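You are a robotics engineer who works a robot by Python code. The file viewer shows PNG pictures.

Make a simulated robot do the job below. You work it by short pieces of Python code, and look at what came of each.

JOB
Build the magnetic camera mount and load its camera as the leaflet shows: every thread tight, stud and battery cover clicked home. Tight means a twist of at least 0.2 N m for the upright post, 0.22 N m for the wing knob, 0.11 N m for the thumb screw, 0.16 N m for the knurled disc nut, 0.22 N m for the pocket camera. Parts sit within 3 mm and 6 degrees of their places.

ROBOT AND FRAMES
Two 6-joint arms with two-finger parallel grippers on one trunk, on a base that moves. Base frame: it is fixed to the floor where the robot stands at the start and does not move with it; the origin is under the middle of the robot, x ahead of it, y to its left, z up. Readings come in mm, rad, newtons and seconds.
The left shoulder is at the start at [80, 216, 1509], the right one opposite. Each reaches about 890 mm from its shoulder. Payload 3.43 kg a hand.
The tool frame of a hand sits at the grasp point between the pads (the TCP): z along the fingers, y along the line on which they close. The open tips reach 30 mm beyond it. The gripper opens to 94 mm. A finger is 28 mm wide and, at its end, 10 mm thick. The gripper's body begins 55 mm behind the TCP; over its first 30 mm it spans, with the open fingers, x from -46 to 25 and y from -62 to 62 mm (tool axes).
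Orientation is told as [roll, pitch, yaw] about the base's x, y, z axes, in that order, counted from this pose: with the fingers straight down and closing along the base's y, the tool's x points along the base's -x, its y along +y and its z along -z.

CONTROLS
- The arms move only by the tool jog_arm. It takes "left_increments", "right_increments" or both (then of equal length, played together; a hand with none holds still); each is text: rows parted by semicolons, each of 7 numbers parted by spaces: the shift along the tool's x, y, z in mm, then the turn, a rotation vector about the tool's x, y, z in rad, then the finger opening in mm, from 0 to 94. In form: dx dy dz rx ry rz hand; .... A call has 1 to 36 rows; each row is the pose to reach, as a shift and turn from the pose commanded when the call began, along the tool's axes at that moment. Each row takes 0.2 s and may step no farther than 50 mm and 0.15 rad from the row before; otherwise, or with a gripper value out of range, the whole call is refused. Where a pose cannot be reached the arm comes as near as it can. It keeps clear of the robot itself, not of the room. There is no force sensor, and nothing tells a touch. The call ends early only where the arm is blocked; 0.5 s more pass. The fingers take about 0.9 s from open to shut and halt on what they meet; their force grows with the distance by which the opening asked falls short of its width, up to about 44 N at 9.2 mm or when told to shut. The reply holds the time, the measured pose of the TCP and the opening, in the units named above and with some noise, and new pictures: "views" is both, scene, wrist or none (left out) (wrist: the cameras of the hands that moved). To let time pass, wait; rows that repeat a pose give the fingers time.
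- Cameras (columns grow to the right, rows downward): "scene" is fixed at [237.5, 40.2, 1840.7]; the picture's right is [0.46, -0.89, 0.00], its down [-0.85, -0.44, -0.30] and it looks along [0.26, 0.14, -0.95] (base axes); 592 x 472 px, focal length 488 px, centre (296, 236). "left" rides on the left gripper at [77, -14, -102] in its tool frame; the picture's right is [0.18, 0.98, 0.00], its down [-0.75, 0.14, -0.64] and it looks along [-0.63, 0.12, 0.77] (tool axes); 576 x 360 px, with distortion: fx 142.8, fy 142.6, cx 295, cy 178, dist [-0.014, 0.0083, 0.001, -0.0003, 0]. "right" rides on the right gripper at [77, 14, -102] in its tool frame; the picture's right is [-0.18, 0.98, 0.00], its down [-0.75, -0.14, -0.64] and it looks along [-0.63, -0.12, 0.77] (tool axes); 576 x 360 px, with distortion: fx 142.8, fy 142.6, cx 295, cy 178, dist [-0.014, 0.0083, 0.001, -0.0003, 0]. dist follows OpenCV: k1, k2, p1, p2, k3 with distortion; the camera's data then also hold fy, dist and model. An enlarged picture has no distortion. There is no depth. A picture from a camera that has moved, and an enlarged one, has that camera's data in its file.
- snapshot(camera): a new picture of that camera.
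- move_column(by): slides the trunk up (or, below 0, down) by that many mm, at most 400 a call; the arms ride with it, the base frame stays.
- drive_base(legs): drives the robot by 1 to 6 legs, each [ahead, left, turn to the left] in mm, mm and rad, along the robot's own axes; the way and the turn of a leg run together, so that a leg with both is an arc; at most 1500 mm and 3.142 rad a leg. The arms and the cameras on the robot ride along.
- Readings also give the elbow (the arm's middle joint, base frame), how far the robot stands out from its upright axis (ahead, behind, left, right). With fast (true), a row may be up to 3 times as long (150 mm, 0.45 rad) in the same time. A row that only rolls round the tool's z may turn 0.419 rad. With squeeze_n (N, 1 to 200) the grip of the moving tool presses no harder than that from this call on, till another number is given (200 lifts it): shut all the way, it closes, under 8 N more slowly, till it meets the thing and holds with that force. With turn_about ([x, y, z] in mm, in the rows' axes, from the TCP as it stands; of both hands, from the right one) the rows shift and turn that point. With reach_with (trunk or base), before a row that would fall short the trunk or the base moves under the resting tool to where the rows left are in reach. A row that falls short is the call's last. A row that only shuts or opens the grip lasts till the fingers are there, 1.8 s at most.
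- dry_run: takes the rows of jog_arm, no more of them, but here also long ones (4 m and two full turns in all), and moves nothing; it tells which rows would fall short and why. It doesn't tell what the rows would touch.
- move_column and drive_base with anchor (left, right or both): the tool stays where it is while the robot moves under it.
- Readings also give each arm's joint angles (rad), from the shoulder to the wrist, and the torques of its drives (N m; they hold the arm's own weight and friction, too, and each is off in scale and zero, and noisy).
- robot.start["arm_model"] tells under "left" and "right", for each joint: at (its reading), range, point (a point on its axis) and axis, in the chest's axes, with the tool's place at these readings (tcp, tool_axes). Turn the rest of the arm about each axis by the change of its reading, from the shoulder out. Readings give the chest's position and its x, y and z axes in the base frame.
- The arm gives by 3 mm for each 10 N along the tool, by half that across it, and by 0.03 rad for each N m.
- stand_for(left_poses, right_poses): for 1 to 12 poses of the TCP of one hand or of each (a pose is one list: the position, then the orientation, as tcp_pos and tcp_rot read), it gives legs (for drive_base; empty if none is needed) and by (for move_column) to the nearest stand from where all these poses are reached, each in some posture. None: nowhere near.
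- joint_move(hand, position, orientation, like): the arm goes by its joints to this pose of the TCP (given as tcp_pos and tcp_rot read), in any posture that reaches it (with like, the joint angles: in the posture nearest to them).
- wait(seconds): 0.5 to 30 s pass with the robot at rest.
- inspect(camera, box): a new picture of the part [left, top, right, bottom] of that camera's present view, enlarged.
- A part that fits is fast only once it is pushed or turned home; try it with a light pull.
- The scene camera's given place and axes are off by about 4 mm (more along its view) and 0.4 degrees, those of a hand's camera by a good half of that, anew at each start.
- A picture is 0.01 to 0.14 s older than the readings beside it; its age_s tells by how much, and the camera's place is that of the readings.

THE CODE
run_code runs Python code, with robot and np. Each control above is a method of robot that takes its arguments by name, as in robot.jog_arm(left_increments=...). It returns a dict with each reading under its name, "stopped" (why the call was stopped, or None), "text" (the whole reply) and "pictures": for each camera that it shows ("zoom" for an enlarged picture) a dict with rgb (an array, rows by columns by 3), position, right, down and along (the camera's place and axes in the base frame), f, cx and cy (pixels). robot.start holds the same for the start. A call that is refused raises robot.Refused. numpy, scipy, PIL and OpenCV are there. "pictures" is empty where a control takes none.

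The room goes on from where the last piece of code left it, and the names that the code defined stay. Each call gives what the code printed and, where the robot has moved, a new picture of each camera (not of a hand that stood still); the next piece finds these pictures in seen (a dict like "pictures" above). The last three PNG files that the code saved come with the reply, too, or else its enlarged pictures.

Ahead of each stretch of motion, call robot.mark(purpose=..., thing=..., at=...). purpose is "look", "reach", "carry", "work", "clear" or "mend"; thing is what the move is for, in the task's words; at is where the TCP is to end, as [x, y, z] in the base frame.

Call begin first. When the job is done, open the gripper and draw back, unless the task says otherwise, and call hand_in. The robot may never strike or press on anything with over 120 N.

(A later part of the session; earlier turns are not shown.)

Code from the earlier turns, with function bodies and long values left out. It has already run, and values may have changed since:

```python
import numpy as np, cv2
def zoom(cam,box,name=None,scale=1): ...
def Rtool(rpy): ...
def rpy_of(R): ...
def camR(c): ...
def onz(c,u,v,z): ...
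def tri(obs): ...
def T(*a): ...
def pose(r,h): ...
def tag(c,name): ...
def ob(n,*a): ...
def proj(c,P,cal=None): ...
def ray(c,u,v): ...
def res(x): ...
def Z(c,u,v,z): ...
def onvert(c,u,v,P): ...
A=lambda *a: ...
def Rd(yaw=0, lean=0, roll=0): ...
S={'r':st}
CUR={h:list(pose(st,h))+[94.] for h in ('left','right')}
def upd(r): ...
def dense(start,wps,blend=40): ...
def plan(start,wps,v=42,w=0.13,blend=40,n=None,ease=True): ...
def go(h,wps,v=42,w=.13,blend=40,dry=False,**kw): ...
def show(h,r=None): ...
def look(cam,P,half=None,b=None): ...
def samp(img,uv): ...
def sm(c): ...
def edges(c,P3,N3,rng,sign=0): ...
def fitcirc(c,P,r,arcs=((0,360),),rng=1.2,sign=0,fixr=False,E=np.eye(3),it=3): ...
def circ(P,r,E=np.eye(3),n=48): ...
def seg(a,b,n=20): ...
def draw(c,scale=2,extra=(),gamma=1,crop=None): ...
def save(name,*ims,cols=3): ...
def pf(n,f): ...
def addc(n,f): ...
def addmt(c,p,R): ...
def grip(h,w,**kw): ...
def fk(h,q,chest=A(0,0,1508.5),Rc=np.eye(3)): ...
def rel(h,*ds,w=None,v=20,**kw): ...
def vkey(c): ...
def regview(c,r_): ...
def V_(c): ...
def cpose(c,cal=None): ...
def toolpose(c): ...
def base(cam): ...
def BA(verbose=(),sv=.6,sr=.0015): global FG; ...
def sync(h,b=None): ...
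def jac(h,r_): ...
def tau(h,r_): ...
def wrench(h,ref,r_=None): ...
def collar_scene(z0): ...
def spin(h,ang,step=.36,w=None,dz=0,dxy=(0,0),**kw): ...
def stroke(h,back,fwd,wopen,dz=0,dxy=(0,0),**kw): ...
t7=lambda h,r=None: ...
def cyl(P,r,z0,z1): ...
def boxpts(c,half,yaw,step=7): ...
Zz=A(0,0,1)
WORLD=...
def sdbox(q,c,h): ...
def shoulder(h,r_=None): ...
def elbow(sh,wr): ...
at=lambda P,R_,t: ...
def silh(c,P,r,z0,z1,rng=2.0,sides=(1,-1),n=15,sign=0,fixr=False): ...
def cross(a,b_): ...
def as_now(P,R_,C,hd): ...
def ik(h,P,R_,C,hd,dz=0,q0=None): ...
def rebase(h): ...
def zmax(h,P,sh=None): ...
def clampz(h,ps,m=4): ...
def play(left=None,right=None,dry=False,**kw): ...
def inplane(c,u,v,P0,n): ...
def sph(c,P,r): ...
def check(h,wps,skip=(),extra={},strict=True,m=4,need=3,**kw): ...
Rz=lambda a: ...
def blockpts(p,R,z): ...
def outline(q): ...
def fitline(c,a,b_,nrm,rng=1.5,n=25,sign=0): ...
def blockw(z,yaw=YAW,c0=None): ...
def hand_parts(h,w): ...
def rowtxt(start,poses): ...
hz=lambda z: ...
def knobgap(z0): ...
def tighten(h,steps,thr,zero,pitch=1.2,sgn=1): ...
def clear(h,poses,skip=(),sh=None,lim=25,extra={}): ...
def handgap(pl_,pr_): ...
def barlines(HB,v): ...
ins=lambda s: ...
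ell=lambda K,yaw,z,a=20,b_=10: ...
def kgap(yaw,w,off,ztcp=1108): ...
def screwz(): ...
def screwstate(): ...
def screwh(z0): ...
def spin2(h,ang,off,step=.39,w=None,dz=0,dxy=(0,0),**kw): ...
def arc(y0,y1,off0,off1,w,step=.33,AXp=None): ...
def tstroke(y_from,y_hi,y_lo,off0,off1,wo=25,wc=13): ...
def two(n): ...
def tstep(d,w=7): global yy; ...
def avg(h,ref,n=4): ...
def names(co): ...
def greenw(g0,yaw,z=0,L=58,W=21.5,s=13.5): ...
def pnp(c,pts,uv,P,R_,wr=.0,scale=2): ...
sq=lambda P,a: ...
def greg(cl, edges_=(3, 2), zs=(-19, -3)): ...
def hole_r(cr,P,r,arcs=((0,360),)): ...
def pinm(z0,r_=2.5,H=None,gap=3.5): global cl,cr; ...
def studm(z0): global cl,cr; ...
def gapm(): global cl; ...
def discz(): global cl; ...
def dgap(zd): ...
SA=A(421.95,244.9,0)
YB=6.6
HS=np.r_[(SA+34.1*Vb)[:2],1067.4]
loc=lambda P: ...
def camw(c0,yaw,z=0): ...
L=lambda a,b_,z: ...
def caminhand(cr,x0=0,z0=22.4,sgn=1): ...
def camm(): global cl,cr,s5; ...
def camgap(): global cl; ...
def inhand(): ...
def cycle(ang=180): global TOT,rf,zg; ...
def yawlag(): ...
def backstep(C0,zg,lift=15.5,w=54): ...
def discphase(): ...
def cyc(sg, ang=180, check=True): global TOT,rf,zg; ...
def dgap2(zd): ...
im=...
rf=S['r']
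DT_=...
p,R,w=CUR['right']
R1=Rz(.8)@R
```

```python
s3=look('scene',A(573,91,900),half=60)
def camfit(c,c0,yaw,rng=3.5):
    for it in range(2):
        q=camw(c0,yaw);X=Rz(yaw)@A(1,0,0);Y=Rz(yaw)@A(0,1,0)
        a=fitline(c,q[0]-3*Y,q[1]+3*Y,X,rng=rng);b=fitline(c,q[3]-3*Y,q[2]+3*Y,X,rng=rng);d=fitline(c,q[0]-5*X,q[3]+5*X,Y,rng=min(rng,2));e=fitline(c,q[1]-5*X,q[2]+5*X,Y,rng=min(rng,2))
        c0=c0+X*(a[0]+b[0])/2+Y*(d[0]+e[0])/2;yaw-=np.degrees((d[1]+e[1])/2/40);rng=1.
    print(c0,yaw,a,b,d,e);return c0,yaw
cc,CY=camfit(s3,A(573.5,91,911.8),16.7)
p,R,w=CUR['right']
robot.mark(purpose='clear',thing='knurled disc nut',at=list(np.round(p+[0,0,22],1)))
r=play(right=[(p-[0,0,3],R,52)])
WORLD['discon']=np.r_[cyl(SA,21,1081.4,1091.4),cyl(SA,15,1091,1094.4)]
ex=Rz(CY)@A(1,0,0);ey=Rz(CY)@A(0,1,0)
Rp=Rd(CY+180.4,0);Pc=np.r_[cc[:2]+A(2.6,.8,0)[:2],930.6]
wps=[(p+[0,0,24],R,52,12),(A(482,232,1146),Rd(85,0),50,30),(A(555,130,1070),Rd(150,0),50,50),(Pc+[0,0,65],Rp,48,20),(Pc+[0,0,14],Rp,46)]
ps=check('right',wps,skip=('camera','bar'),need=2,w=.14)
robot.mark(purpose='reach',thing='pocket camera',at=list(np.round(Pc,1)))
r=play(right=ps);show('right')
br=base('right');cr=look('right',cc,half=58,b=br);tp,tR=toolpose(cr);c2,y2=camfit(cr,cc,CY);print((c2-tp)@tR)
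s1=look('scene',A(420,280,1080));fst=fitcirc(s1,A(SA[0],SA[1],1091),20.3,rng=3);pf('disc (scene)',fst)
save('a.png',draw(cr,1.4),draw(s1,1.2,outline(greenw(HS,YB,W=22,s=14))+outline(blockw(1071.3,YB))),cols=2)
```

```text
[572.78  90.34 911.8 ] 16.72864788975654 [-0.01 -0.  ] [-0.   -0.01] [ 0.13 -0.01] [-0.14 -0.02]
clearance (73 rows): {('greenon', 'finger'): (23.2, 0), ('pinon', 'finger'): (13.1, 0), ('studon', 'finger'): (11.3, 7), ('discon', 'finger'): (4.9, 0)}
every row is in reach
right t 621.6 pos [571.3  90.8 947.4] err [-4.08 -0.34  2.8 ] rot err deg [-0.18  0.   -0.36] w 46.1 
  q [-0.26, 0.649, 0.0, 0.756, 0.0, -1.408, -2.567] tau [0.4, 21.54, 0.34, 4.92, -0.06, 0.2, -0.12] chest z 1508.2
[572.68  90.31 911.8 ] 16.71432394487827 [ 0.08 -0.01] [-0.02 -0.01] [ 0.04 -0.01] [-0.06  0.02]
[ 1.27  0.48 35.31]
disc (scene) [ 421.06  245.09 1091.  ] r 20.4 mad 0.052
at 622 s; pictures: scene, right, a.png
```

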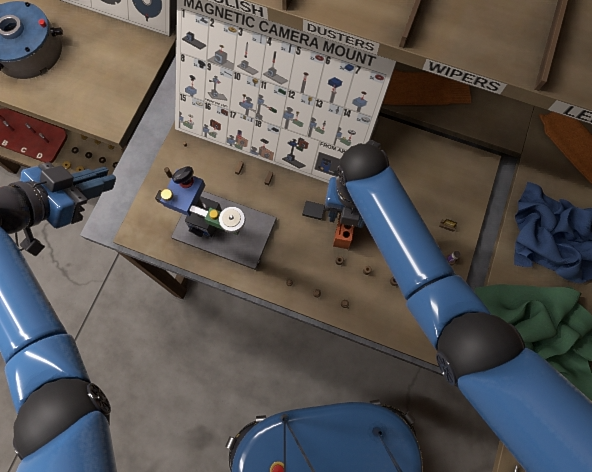

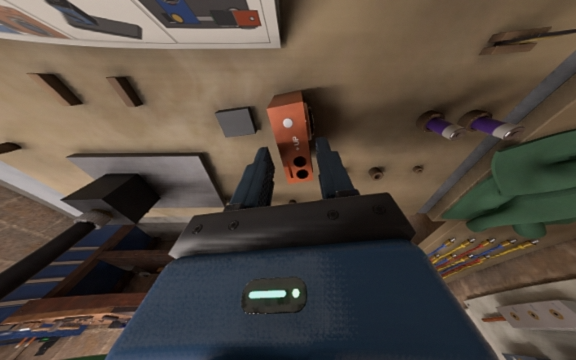

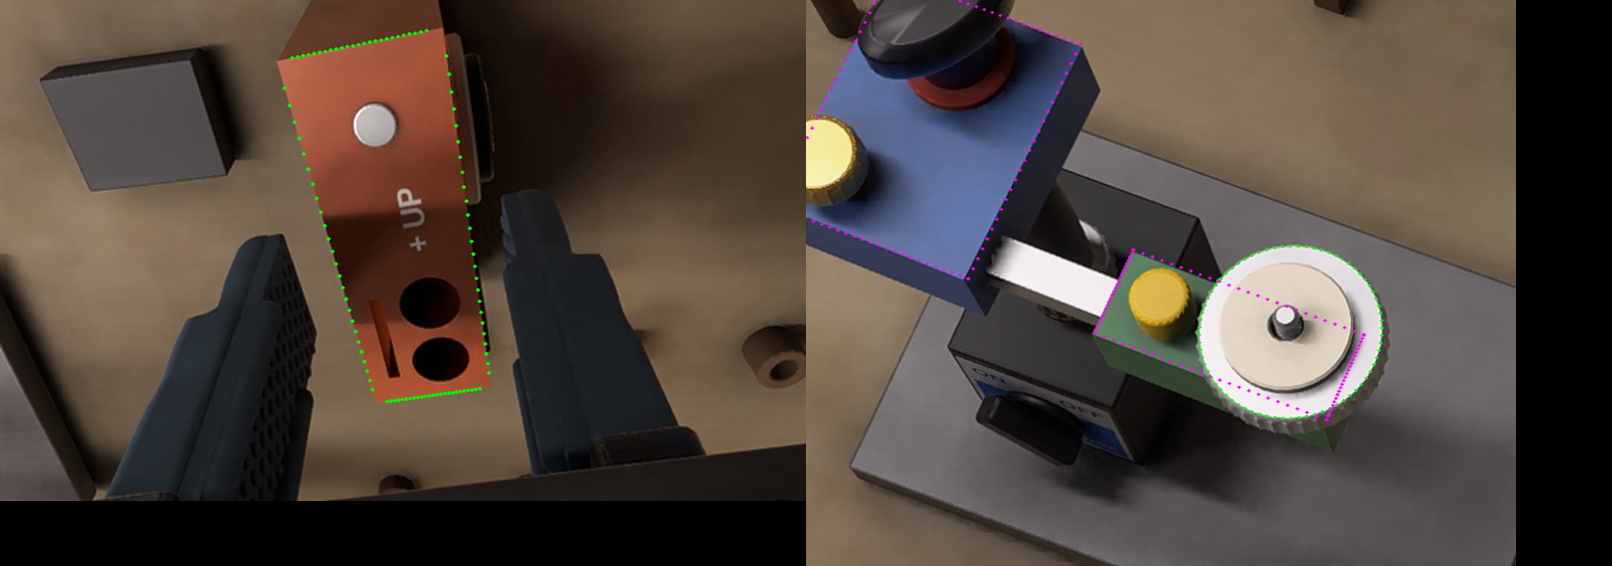

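```python
SA2=A(421.06,245.09,0)
r=rel('right',A(.9,-.1,-7),A(.9,-.1,-14.1),w=42,v=8);rfree=r
r=grip('right',0);show('right');print(wrench('right',rfree))
def inhand(z0=22.4):
    br=base('right');tp,tR=toolpose(br);cr=look('right',tp+tR@A(0,0,30),half=62,b=br);e=caminhand(cr,0,z0);dz=(e[0][0]-e[1][0])/.74
    print('top z in tool %.1f x %.2f y %.2f'%(z0-dz,e[0][0]+.25*dz,(e[2][0]+e[3][0])/2+.12*dz));return cr
cr=inhand(21.5);save('b.png',draw(cr,1.4),draw(look('left',cc-[0,0,10],half=25),1.4),cols=2)
```

```text
right t 624.0 pos [573.7  90.3 933.5] err [-2.58 -0.74  3.  ] rot err deg [-0.22 -0.25 -0.31] w 31.1 
  q [-0.258, 0.677, 0.0, 0.66, -0.003, -1.335, -2.567] tau [0.27, 21.33, 0.54, 4.25, 0.04, 0.33, -0.18] chest z 1508.2
[ 1.46  2.57 -3.35 -0.41  0.29 -0.01]
[array([-0.55, -0.05]), array([-1.04, -0.01]), array([ 0.15, -0.01]), array([-0.2 ,  0.03])]
top z in tool 20.8 x -0.38 y 0.05
at 624 s; pictures: scene, right, b.png
```

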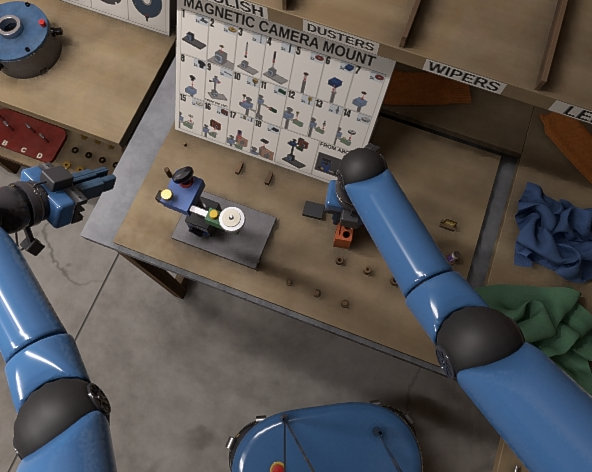

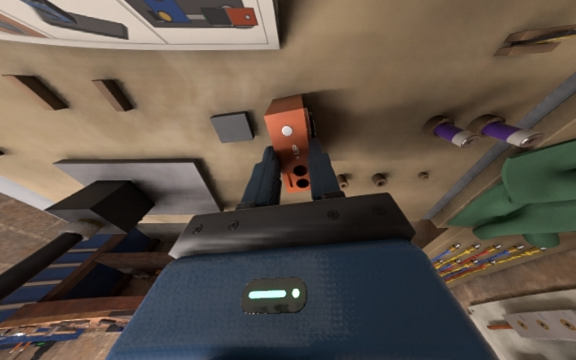

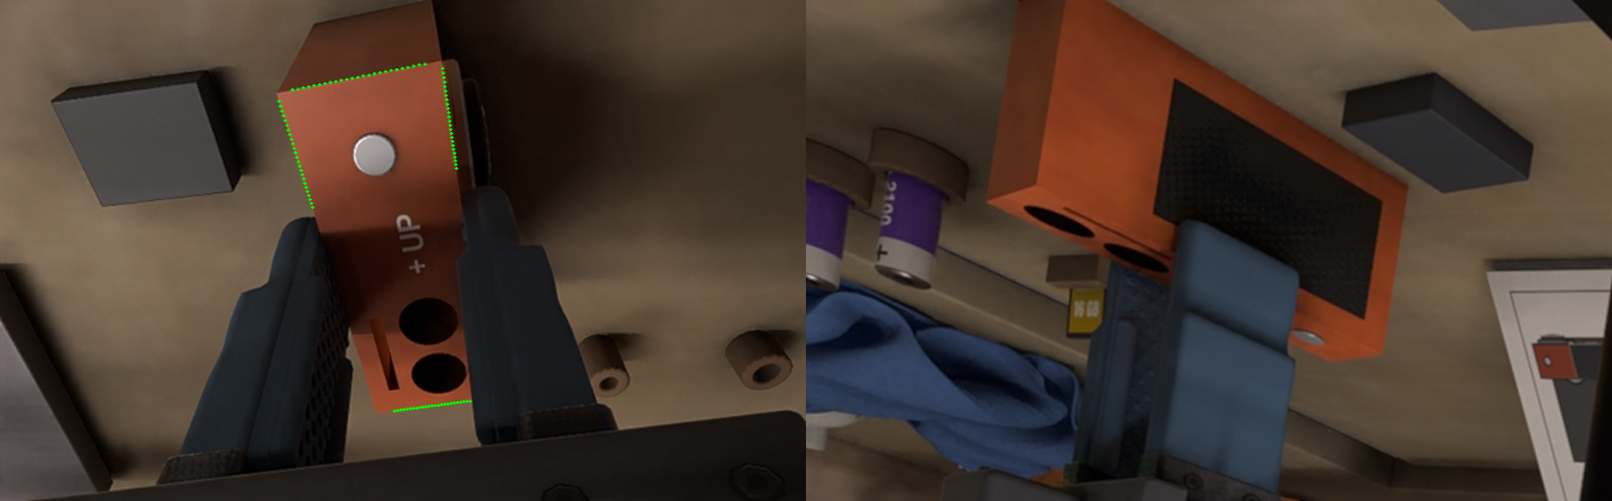

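```python
WORLD.pop('camera',None)
Y0=YB+90+125;Rk=Rd(Y0,0);Pk=at(A(422.6,244.6,1106.5),Rk,A(-.4,0,81));print(Pk)
robot.mark(purpose='carry',thing='pocket camera',at=list(np.round(Pk-[0,0,8],1)))
p,R,w=CUR['right']
wps=[(p+[0,0,60],R,0,30),(A(545,180,1150),Rd(208,0),0,50),(A(500,235,1196),Rd(218,0),0,30),(Pk+[0,0,4],Rk,0,4),(Pk,Rk,0)]
ps=check('right',wps,extra={'cambody':[(A(0,0,51),A(45,24,30))]},skip=('bar',),need=2,m=3,v=32)
r=play(right=ps);show('right');rfree=r
cr=inhand(21.)
cl=look('left',SA+[0,0,1105],half=25);s5=look('scene',SA+[0,10,1120]);br=base('right');cr=look('right',SA+[0,25,1100],half=60,b=br)
tp,tR=toolpose(cr);Ct=tp+tR@A(-.4,0,21);cy=np.degrees(np.arctan2(tR[1,0],tR[0,0]));box=outline(camw(Ct,cy))+outline(camw(Ct,cy,-60));print(Ct)
save('c.png',draw(cl,1.5,gamma=.7),draw(s5,1.3,box+[circ(SA2+[0,0,1091],20.3)]),draw(cr,1.5,outline(blockw(1072,YB))+outline(greenw(HS,YB,W=22,s=14))+[circ(SA2+[0,0,1091.4],20.3)]),cols=2)
```

```text
[ 422.9   244.87 1187.5 ]
clearance (52 rows): {('cover', 'cambody'): (25.0, 1), ('discon', 'cambody'): (12.1, 51), ('studon', 'cambody'): (3.5, 51)}
every row is in reach
right t 627.3 pos [ 421.   245.6 1188.2] err [-1.9   0.73  0.7 ] rot err deg [0.04 0.04 0.03] w 31.1 
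  q [-0.618, 0.894, 0.0, 1.065, 0.002, -1.958, -2.639] tau [0.63, 27.12, 0.04, 4.83, 0.05, 0.44, -0.14] chest z 1507.3
[array([-0.4 , -0.08]), array([-0.57, -0.  ]), array([ 0.14, -0.02]), array([-0.11,  0.01])]
top z in tool 20.8 x -0.34 y 0.04
[ 420.58  245.18 1167.25]
at 627 s; pictures: scene, right, c.png
```

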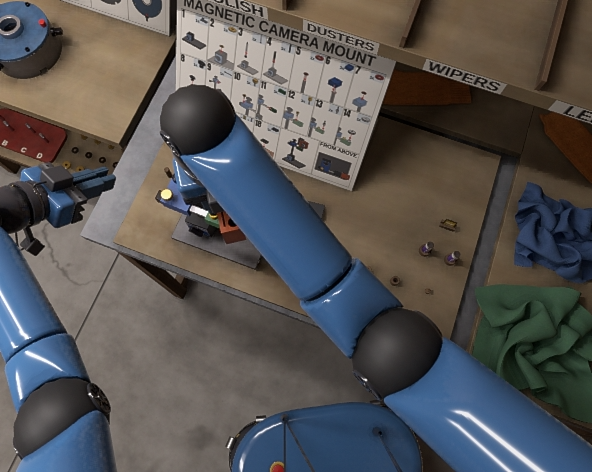

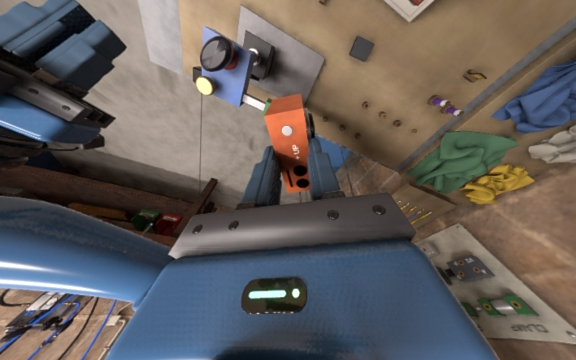

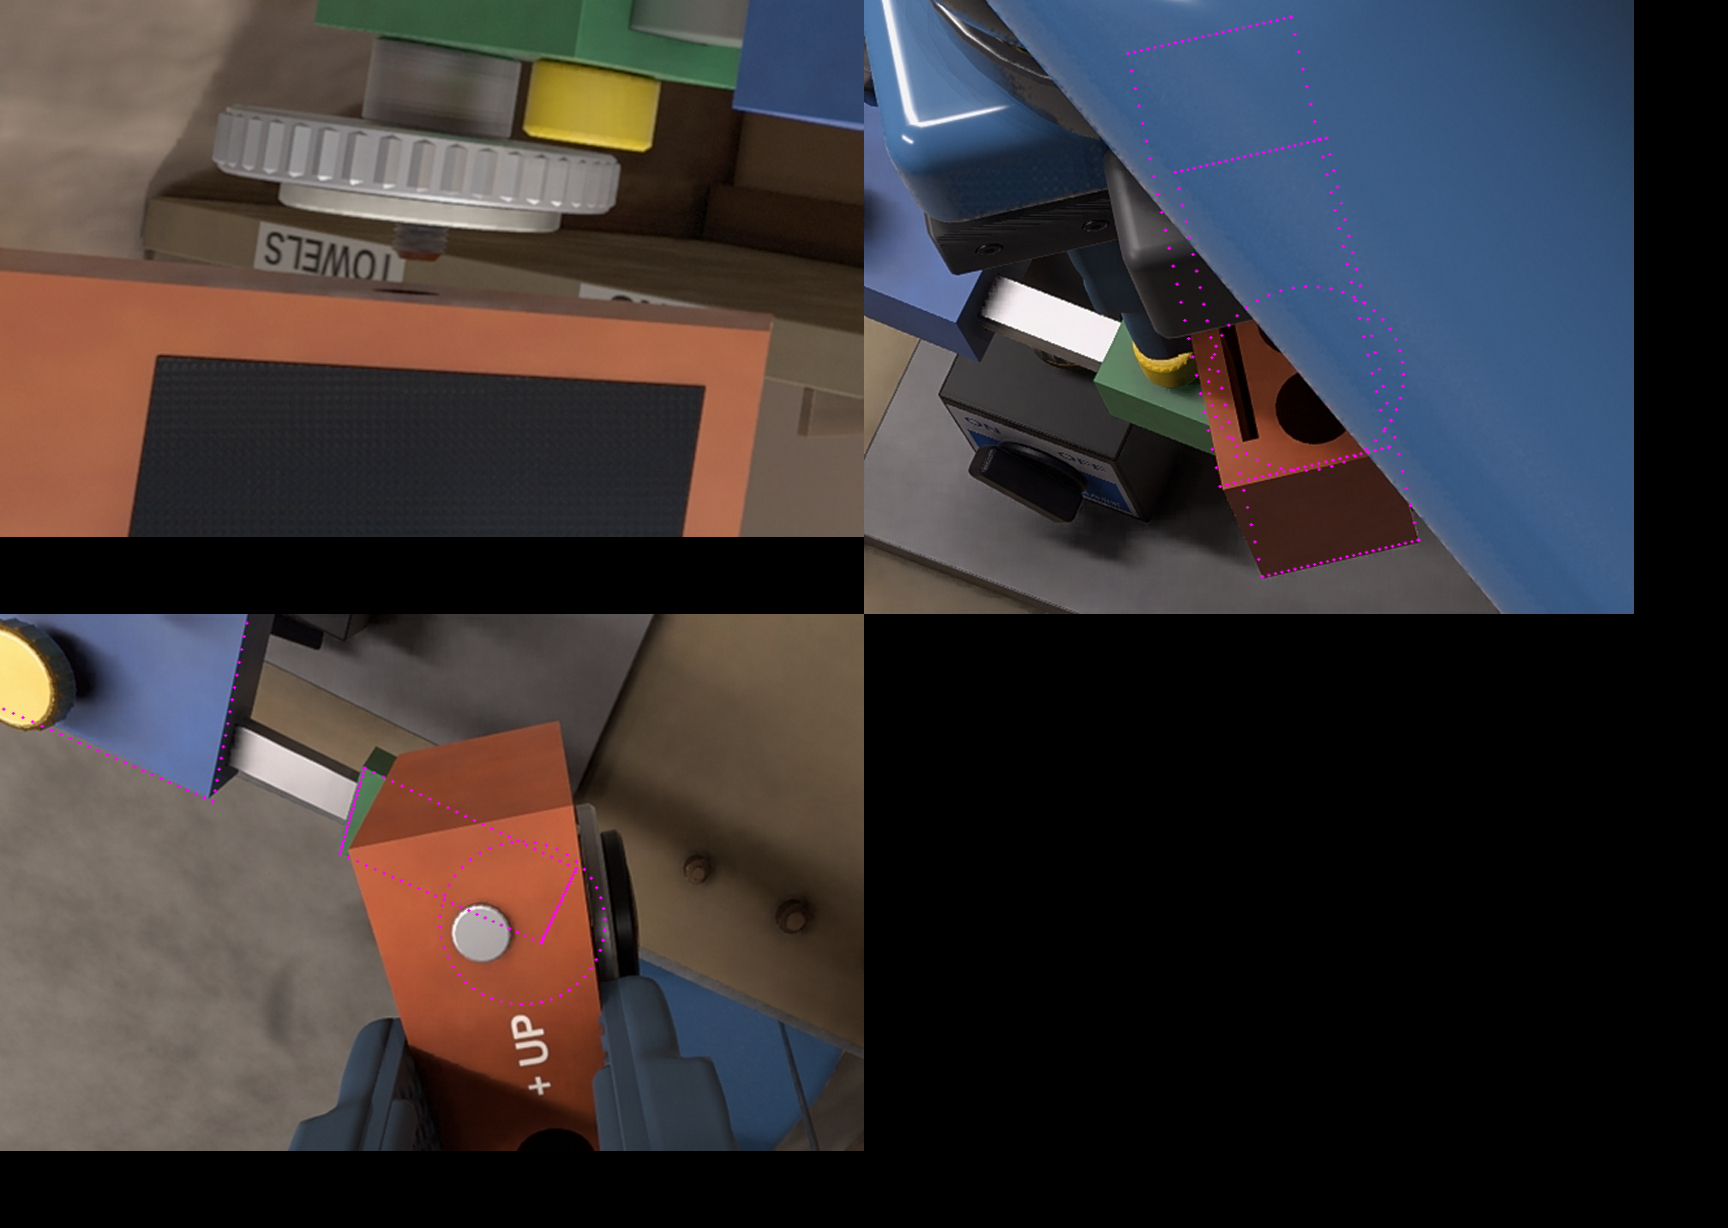

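```python
r=rel('right',A(.8,.2,-2),A(.8,.2,-3.8),v=2.5);show('right');rfree=r
cl=look('left',SA+[0,0,1105],half=25);s5=look('scene',SA+[0,10,1120]);br=base('right');tp,tR=toolpose(br);Ct=tp+tR@A(-.4,0,21);X,Y=tR[:,0],tR[:,1]
e1=fitline(s5,Ct-45*X-16*Y-15*Zz,Ct-45*X-16*Y-55*Zz,Y,rng=2);e2=fitline(s5,Ct-45*X-13*Y-60*Zz,Ct-45*X+13*Y-60*Zz,X,rng=2)
print('hole - stud (scene)',(Ct+e1[0]*Y+e2[0]*X-SA2)[:2],e1,e2)
save('d.png',draw(cl,1.5,gamma=.7),draw(s5,1.3),cols=2)
```

```text
right t 628.4 pos [ 422.1  245.5 1183.7] err [-1.6   0.43  0.  ] rot err deg [-0.03  0.12 -0.08] w 31.1 
  q [-0.614, 0.894, 0.0, 1.051, 0.002, -1.944, -2.639] tau [0.33, 26.55, 0.07, 4.92, -0.09, 0.33, -0.07] chest z 1507.3
hole - stud (scene) [0.95 0.12] [-0.2 -0. ] [ 0.24 -0.05]
at 628 s; pictures: scene, right, d.png
```

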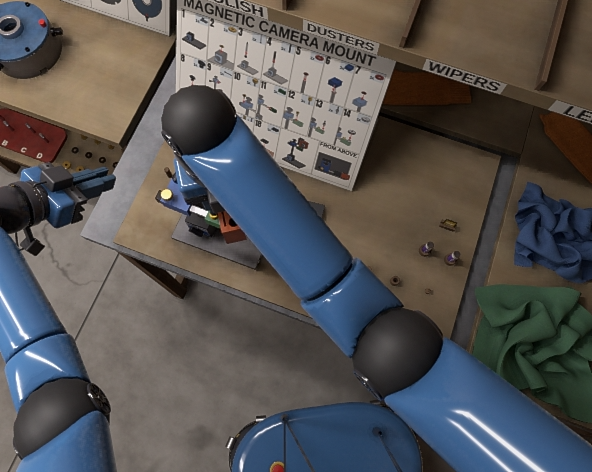

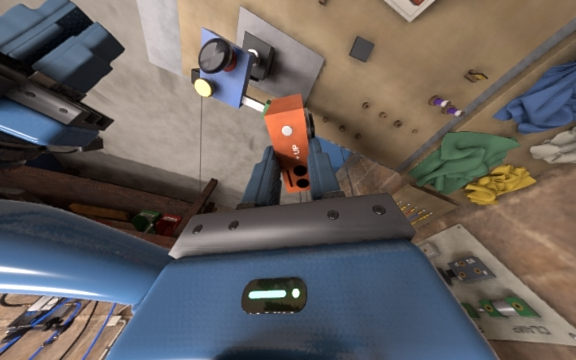

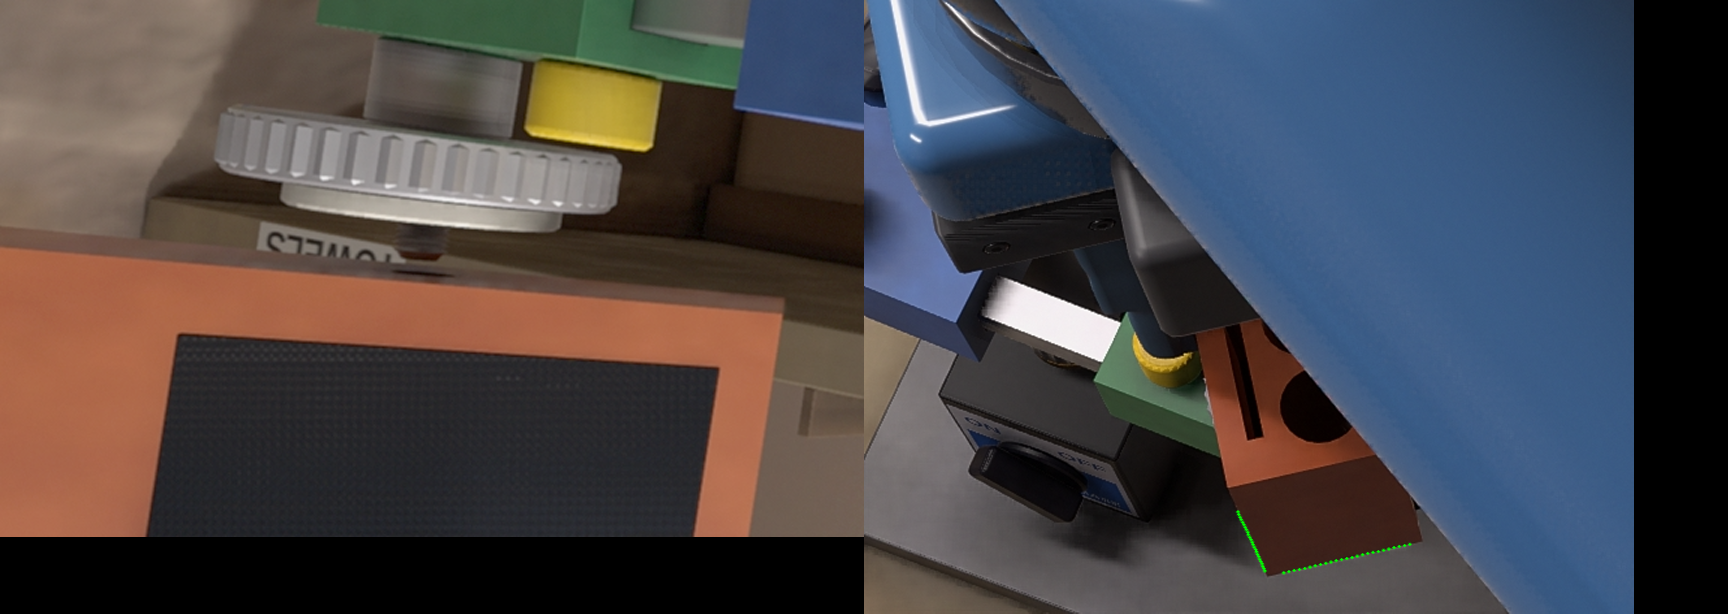

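```python
r=rel('right',A(-.4,0,-1.5),A(-.4,0,-5),v=2);show('right');wv=wrench('right',rfree);print(wv);i0=camgap()
if wv[2]>-4:
    r=rel('right',A(0,0,-3),v=2);show('right');print(wrench('right',rfree))
save('a.png',i0,camgap())
```

```text
right t 629.7 pos [ 422.2  244.4 1181.6] err [-1.1  -0.67  2.9 ] rot err deg [ 0.01  0.16 -0.08] w 31.1 
  q [-0.614, 0.89, 0.0, 1.045, 0.005, -1.936, -2.639] tau [0.37, 23.56, 0.2, 4.09, -0.3, 0.68, -0.06] chest z 1507.1
[-0.61 -1.86 -4.81  0.63 -0.44 -0.01]
at 630 s; pictures: scene, right, a.png
```

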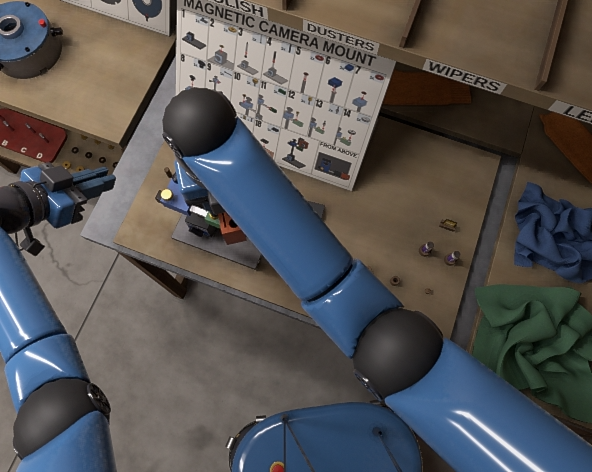

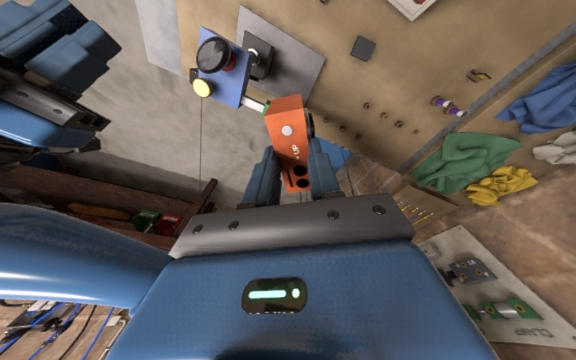

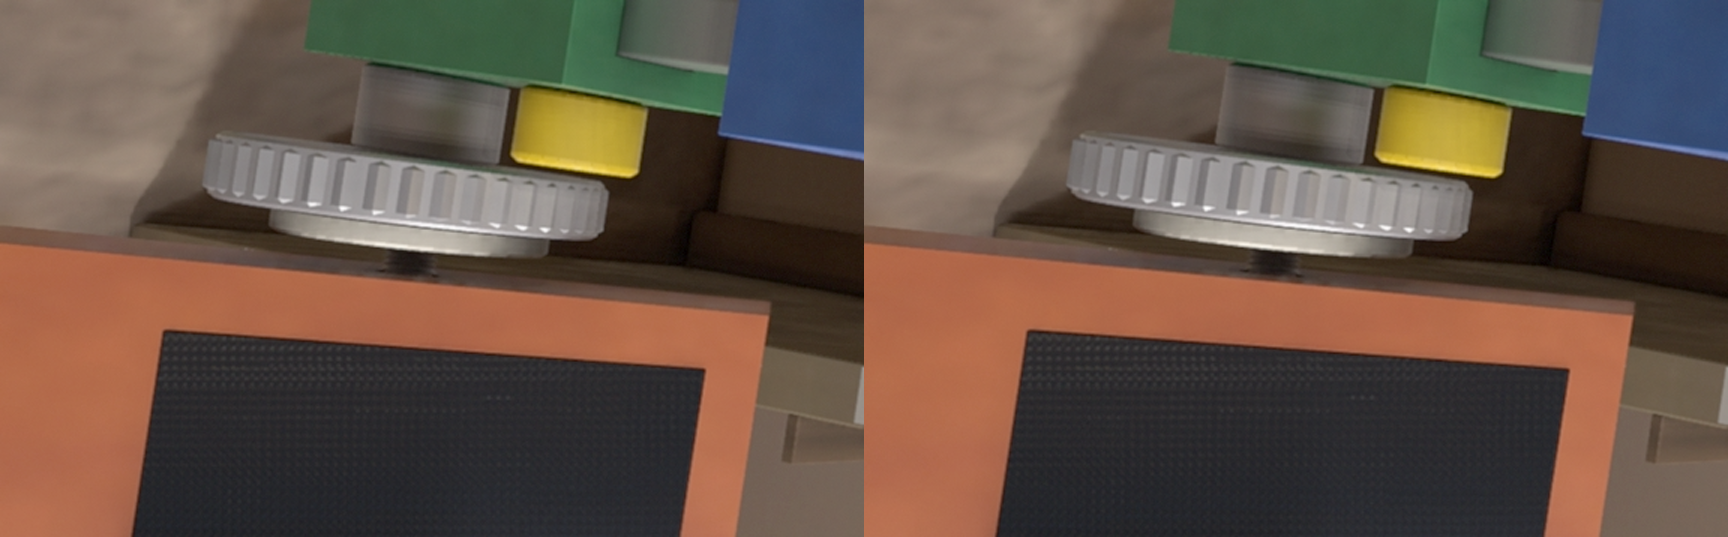

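```python
robot.mark(purpose='work',thing='pocket camera',at=[422,245,1177])
r=rel('right',A(0,0,-1.8),v=2);print(wrench('right',rfree),S['r']['right_joint torques'])
r=spin('right',317,step=.33,dz=-1.2);TOT=317;show('right');print(wrench('right',rfree))
cr=inhand(21.);save('b.png',camgap(),draw(cr,1.5),cols=2)
```

```text
[ 0.35 -2.1  -6.67  0.73 -0.13  0.06] [0.92, 22.43, 0.05, 3.5, -0.15, 0.68, -0.13]
right t 634.0 pos [ 422.5  245.7 1180. ] err [-0.8   0.63  1.9 ] rot err deg [ 0.02  0.23 -0.05] w 31.1 
  q [-0.613, 0.89, 0.0, 1.042, 0.007, -1.932, 2.89] tau [0.72, 25.5, 0.23, 4.2, -0.23, 0.32, -0.16] chest z 1507.0
[ 1.04  0.57 -1.93 -0.19  0.05  0.09]
[array([-0.38, -0.07]), array([-0.59,  0.01]), array([0.37, 0.2 ]), array([-0.21, -0.01])]
top z in tool 20.7 x -0.31 y 0.11
at 634 s; pictures: scene, right, b.png
```

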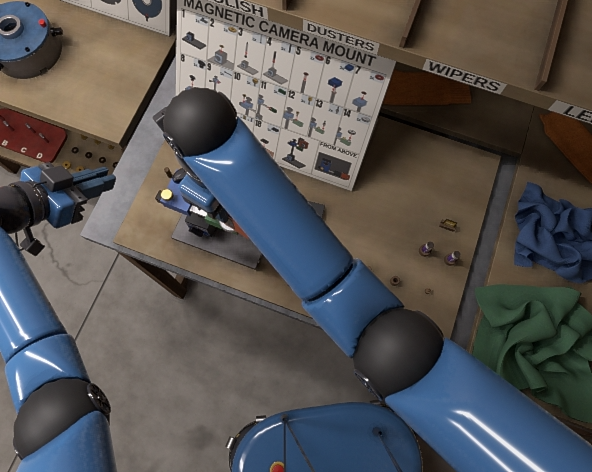

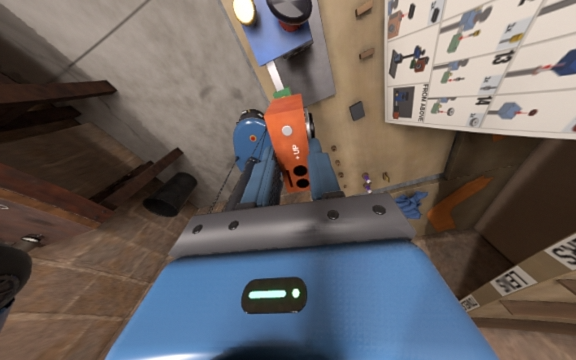

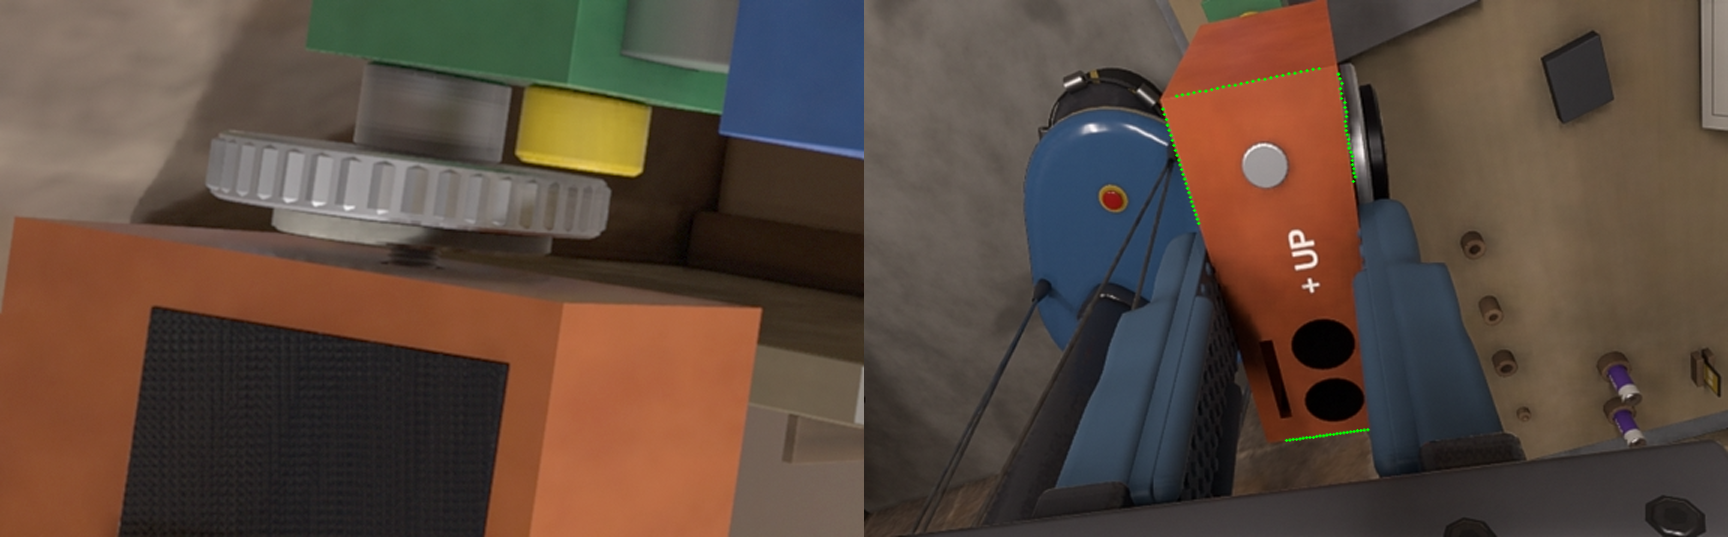

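```python
C0=A(422.9,244.8,0)
for k in range(3):
    ok=cyc(1)
    if not ok: break
save('c.png',camgap())
```

```text
[array([-0.37, -0.01]), array([-1.58, -0.05]), array([0.19, 0.22]), array([-0.3 ,  0.01])]
top z in tool 20.8 x 0.04 y 0.14
497 t7 -0.11 [ 0.62  0.19  2.22 -0.67 -0.16  0.  ] [-1.2   0.6   1.57] 30.9
[array([1.69, 0.03]), array([ 1.1 , -0.04]), array([0.46, 0.03]), array([0.04, 0.01])]
top z in tool 21.6 x 1.89 y 0.35
677 t7 -0.06 [ 0.49 -0.88 -0.99  0.52  0.06 -0.13] [-1.2   1.5   3.11] 30.7
[array([-0.81,  0.02]), array([-1.68, -0.02]), array([0.15, 0.2 ]), array([-0.17,  0.  ])]
top z in tool 21.2 x -0.52 y 0.13
857 t7 -0.25 [ 0.14 -0.06  2.47 -0.19  0.04  0.18] [-2.4   0.4   1.94] 31.0
at 657 s; pictures: scene, c.png
```

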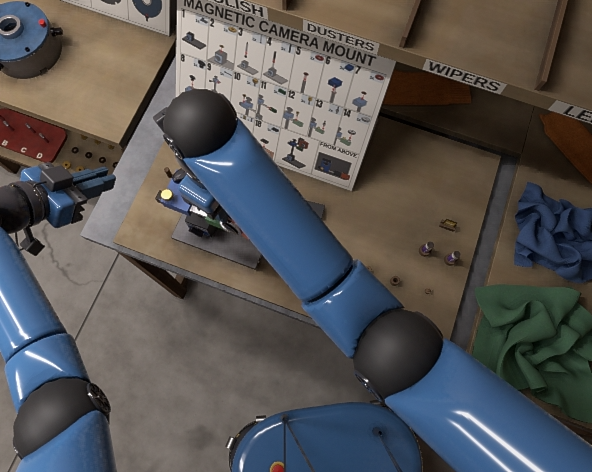

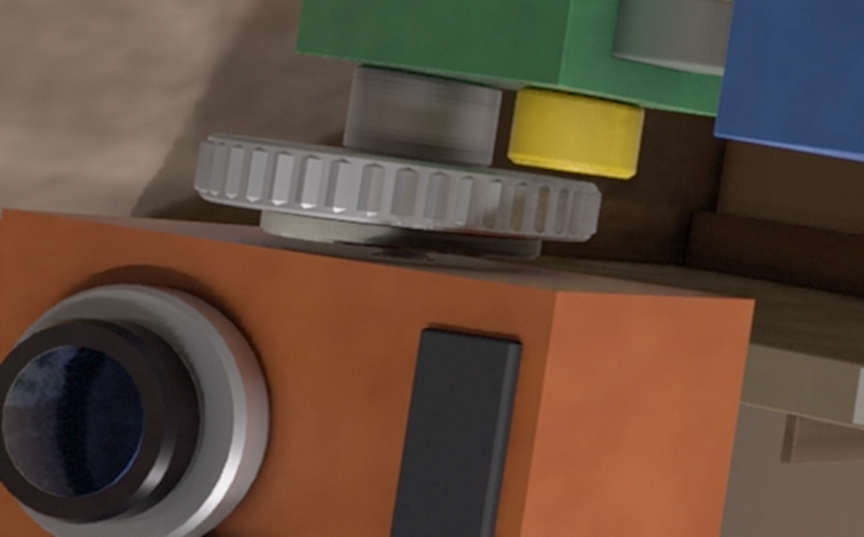

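```python
for k in range(3):
    if not ok: break
    ok=cyc(1)
save('d.png',camgap())
```

```text
[array([1.34, 0.  ]), array([0.77, 0.02]), array([0.52, 0.02]), array([ 0.13, -0.01])]
top z in tool 21.6 x 1.53 y 0.42
1037 t7 -0.19 [-1.64  0.7  -0.88  0.27 -0.29 -0.  ] [-2.3  -1.4   1.48] 31.2
[array([0.64, 0.03]), array([-0.84, -0.06]), array([0.11, 0.14]), array([-0.24,  0.01])]
top z in tool 20.4 x 1.14 y 0.17
1217 t7 -0.13 [ 3.06  5.99  1.42 -0.75  0.58  0.05] [-2.3  -0.9   1.81] 30.8
[array([-0.06,  0.01]), array([-0.66,  0.  ]), array([0.4 , 0.08]), array([-0.06,  0.03])]
top z in tool 21.6 x 0.14 y 0.27
1397 t7 -0.12 [ 1.3  -2.54  0.16 -0.05 -0.27 -0.01] [-1.7   0.7   3.05] 31.2
at 679 s; pictures: scene, d.png
```

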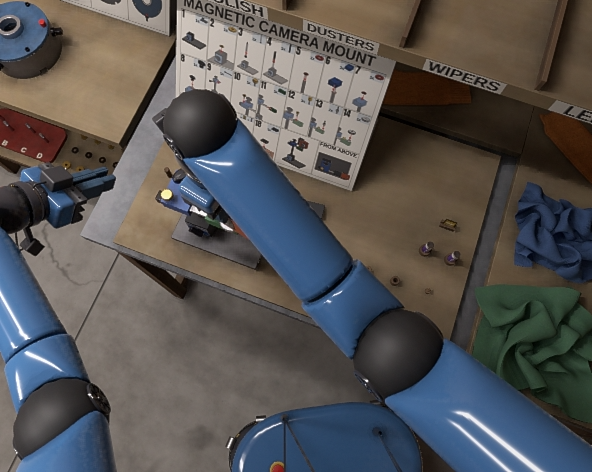

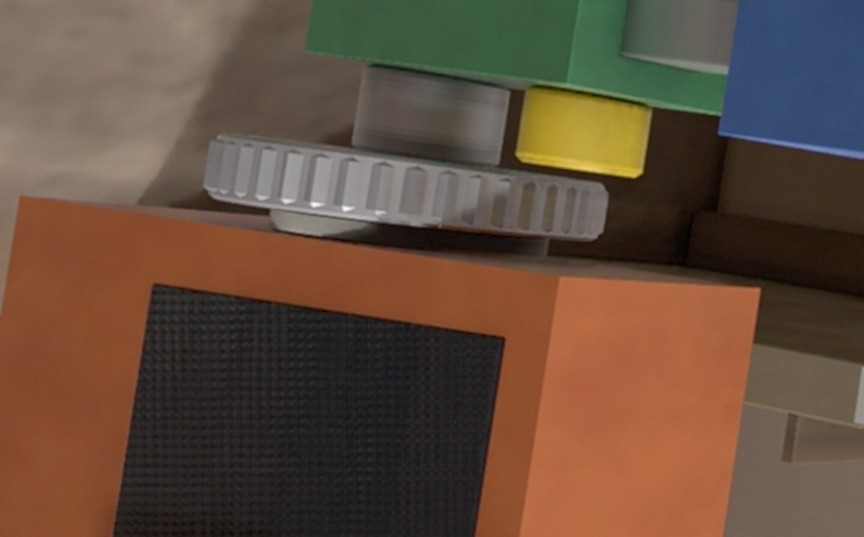

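```python
ok=cyc(1,88);print('lag %.2f'%yawlag())
for a in (22,18,14,14,12):
    r=spin('right',a,dz=a/360*1.27);TOT+=a;tq=t7('right')+.14;print(TOT,'tau %.2f'%tq,'lag %.2f'%yawlag(),'w',r['right_width'],wrench('right',rf),pose(r,'right')[0]-CUR['right'][0])
    if tq>.7: break
cr=inhand();save('a.png',camgap(),draw(cr,1.5),cols=2)
```

```text
[array([1.08, 0.02]), array([0.45, 0.07]), array([0.03, 0.15]), array([-0.01, -0.  ])]
top z in tool 21.5 x 1.29 y 0.11
1485 t7 0.05 [-0.39 -3.81 -1.01  0.3  -0.49 -0.13] [-1.9   1.1   2.26] 30.9
lag -0.10
1507 tau 0.33 lag 0.36 w 30.9 [ 1.78 -2.84 -0.42  0.14 -0.09 -0.27] [-2.3   0.9   2.34]
1525 tau 0.30 lag 0.54 w 30.9 [ 2.29 -3.08  0.12  0.09 -0.17 -0.24] [-3.  -0.3  2.9]
1539 tau 0.41 lag 0.91 w 30.9 [ 4.47  0.48  0.36 -0.35 -0.08 -0.35] [-3.3  -0.5   2.85]
1553 tau 0.37 lag 0.64 w 30.9 [ 2.66 -2.17 -0.87  0.2  -0.53 -0.31] [-3.4 -0.4  2.8]
1565 tau 0.31 lag 0.55 w 30.9 [ 3.96 -0.46 -0.55 -0.05 -0.56 -0.25] [-4.4  -0.9   1.64]
[array([1.15, 0.05]), array([0.86, 0.07]), array([0.14, 0.17]), array([-0.18, -0.  ])]
top z in tool 22.0 x 1.25 y 0.03
at 688 s; pictures: scene, right, a.png
```

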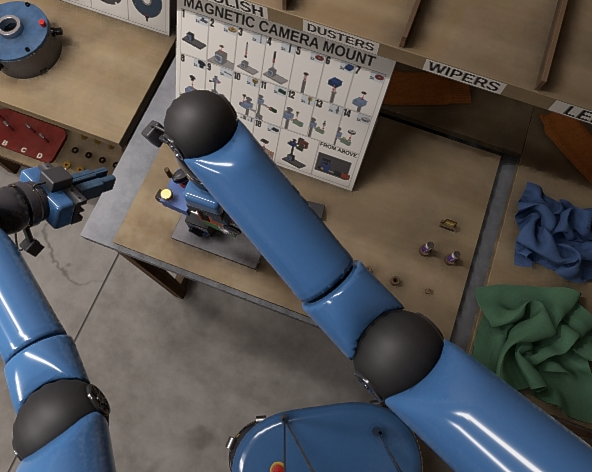

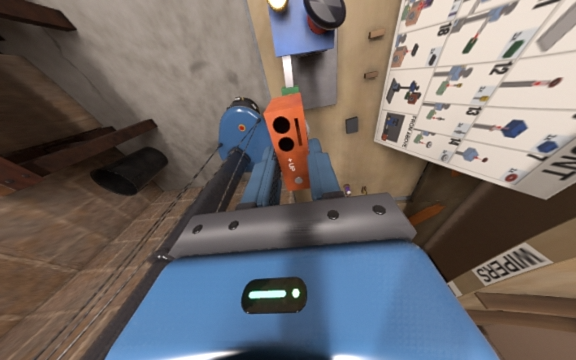

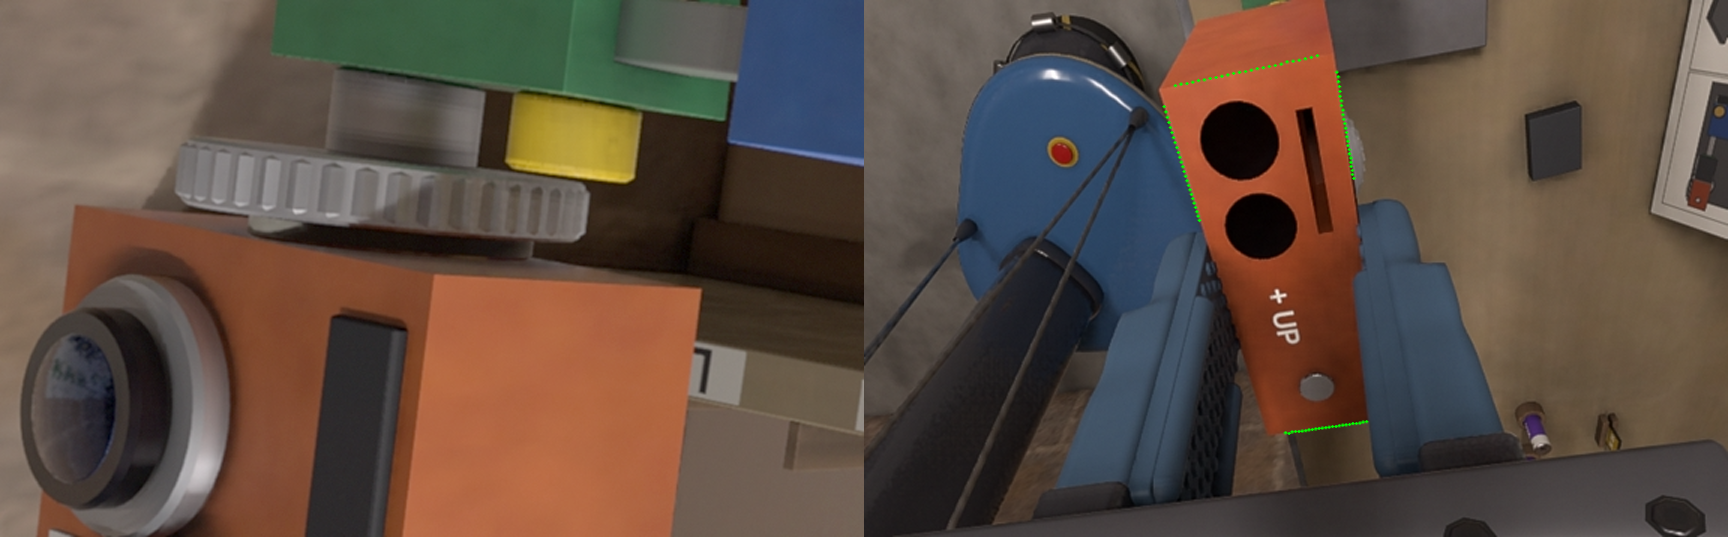

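```python
r=spin('right',4.5,dz=0,dxy=(.5,0));TOT+=4.5;print(TOT,'tau %.2f'%(t7('right')+.14),'lag %.2f'%yawlag(),wrench('right',rf),pose(r,'right')[0]-CUR['right'][0])
p,R,w=CUR['right']
robot.mark(purpose='clear',thing='pocket camera',at=list(np.round(p+[0,0,20],1)))
R1=Rz(2.2)@R;p1=p+[-.5,0,.5]
r=play(right=[(p1,Rz(1.2)@R,w),(p1,R1,w)]);print('tau %.2f'%(t7('right')+.14),wrench('right',rf))
r=play(right=[(p1,R1,46),(p1+[0,0,8],R1,46),(p1+[0,0,17],R1,44),(p1+[0,0,20],R1,42)]);show('right')
br=base('right');cr=look('right',SA+[0,10,1140],half=75,b=br);c2,y2=camfit(cr,SA+[-1,0,1155.5],YB-90)
cl=look('left',SA+[0,10,1085],half=25)
save('b.png',draw(cr,1.5,outline(blockw(1072,YB))+outline(greenw(HS,YB,W=22,s=14))),draw(cl,1.5,gamma=.7),cols=2)
```

```text
1569.5 tau 0.35 lag 0.47 [ 3.83 -1.97 -1.18  0.16 -0.4  -0.29] [-4.7  -0.9   1.64]
tau -0.07 [-0.   -2.65 -1.7   0.47 -0.7   0.13]
right t 690.8 pos [ 422.5  246.2 1198.1] err [-0.4   1.4   1.64] rot err deg [0.04 0.18 0.04] w 42.1 
  q [-0.616, 0.904, 0.0, 1.072, 0.003, -1.976, 2.723] tau [0.21, 25.75, 0.6, 4.48, -0.01, 0.35, -0.11] chest z 1507.1
[ 420.52  246.04 1155.5 ] -84.58888742489646 [-0.04 -0.05] [-0.01 -0.23] [0.3  0.26] [-0.15  0.35]
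at 691 s; pictures: scene, right, b.png
```

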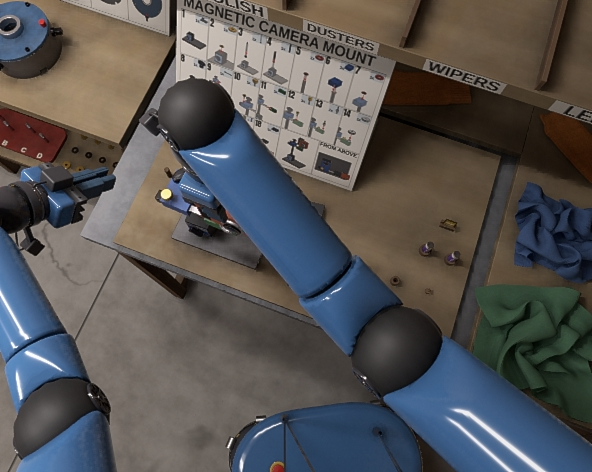

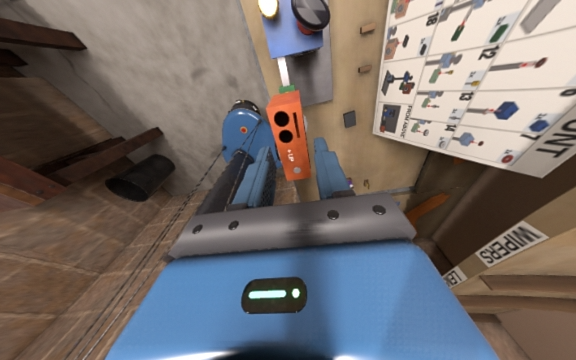

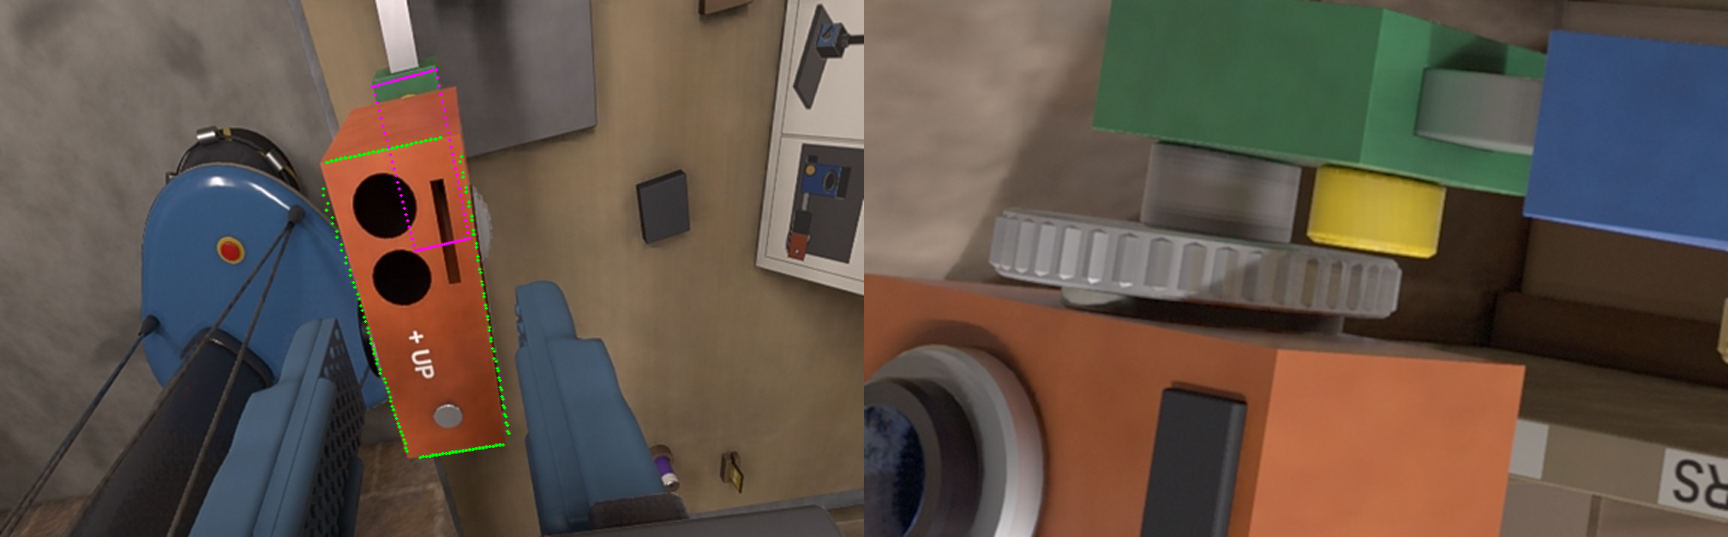

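```python
CAMC=A(420.5,245.5,1155.5);CAMY=-85.
WORLD['camon']=np.r_[boxpts(CAMC-[0,0,30],A(45,16,30),CAMY,step=5),boxpts(CAMC+Rz(CAMY)@A(20,-21,-30),A(20,5,20),CAMY)]
CD=A(677.6,-102.3,889);Rp=Rd(-82.9,0);Pq=np.r_[CD[:2]+[2.4,.6],889+22-1.5]
robot.mark(purpose='reach',thing='memory card',at=list(np.round(Pq,1)))
wps=[(A(505,232,1198),Rd(-85,0),34,40),(A(640,60,1090),Rp,22,70),(Pq+[0,0,70],Rp,16,30),(Pq+[0,0,20],Rp,16)]
ps=check('right',wps,skip=('card','bar'),need=3)
r=play(right=ps);show('right')
br=base('right');cr=look('right',CD-[0,0,10],half=18,b=br);cl=look('left',CD-[0,0,15],half=20)
bs=base('scene');s6=look('scene',CAMC+[0,15,0],b=bs);c3,y3=camfit(s6,CAMC-[0,0,.8],CAMY,rng=2.5)
cardw=lambda P,yaw,t=1.05,z=0:[P+Rz(yaw)@A(a,b_,z) for a,b_ in ((t,12),(t,-12),(-t,-12),(-t,12))]
save('c.png',draw(cr,1.5,outline(cardw(CD,7.1))),draw(s6,1.3),draw(cl,1.5,outline(cardw(CD,7.1))),cols=2)
```

```text
clearance (73 rows): {('camon', 'finger'): (11.0, 0)}
every row is in reach
right t 694.6 pos [ 676.2 -101.2  930.4] err [-3.8  0.5  0.9] rot err deg [ 0.11  0.07 -0.12] w 16.1 
  q [0.147, 0.496, 0.0, 0.97, 0.002, -1.468, 1.911] tau [0.18, 20.23, 0.49, 4.69, 0.01, 0.14, -0.12] chest z 1507.1
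[ 419.49  244.86 1154.7 ] -85.79497894074402 [0.24 0.01] [-0.26  0.  ] [0.04 0.06] [-0.05  0.1 ]
at 695 s; pictures: scene, right, c.png
```

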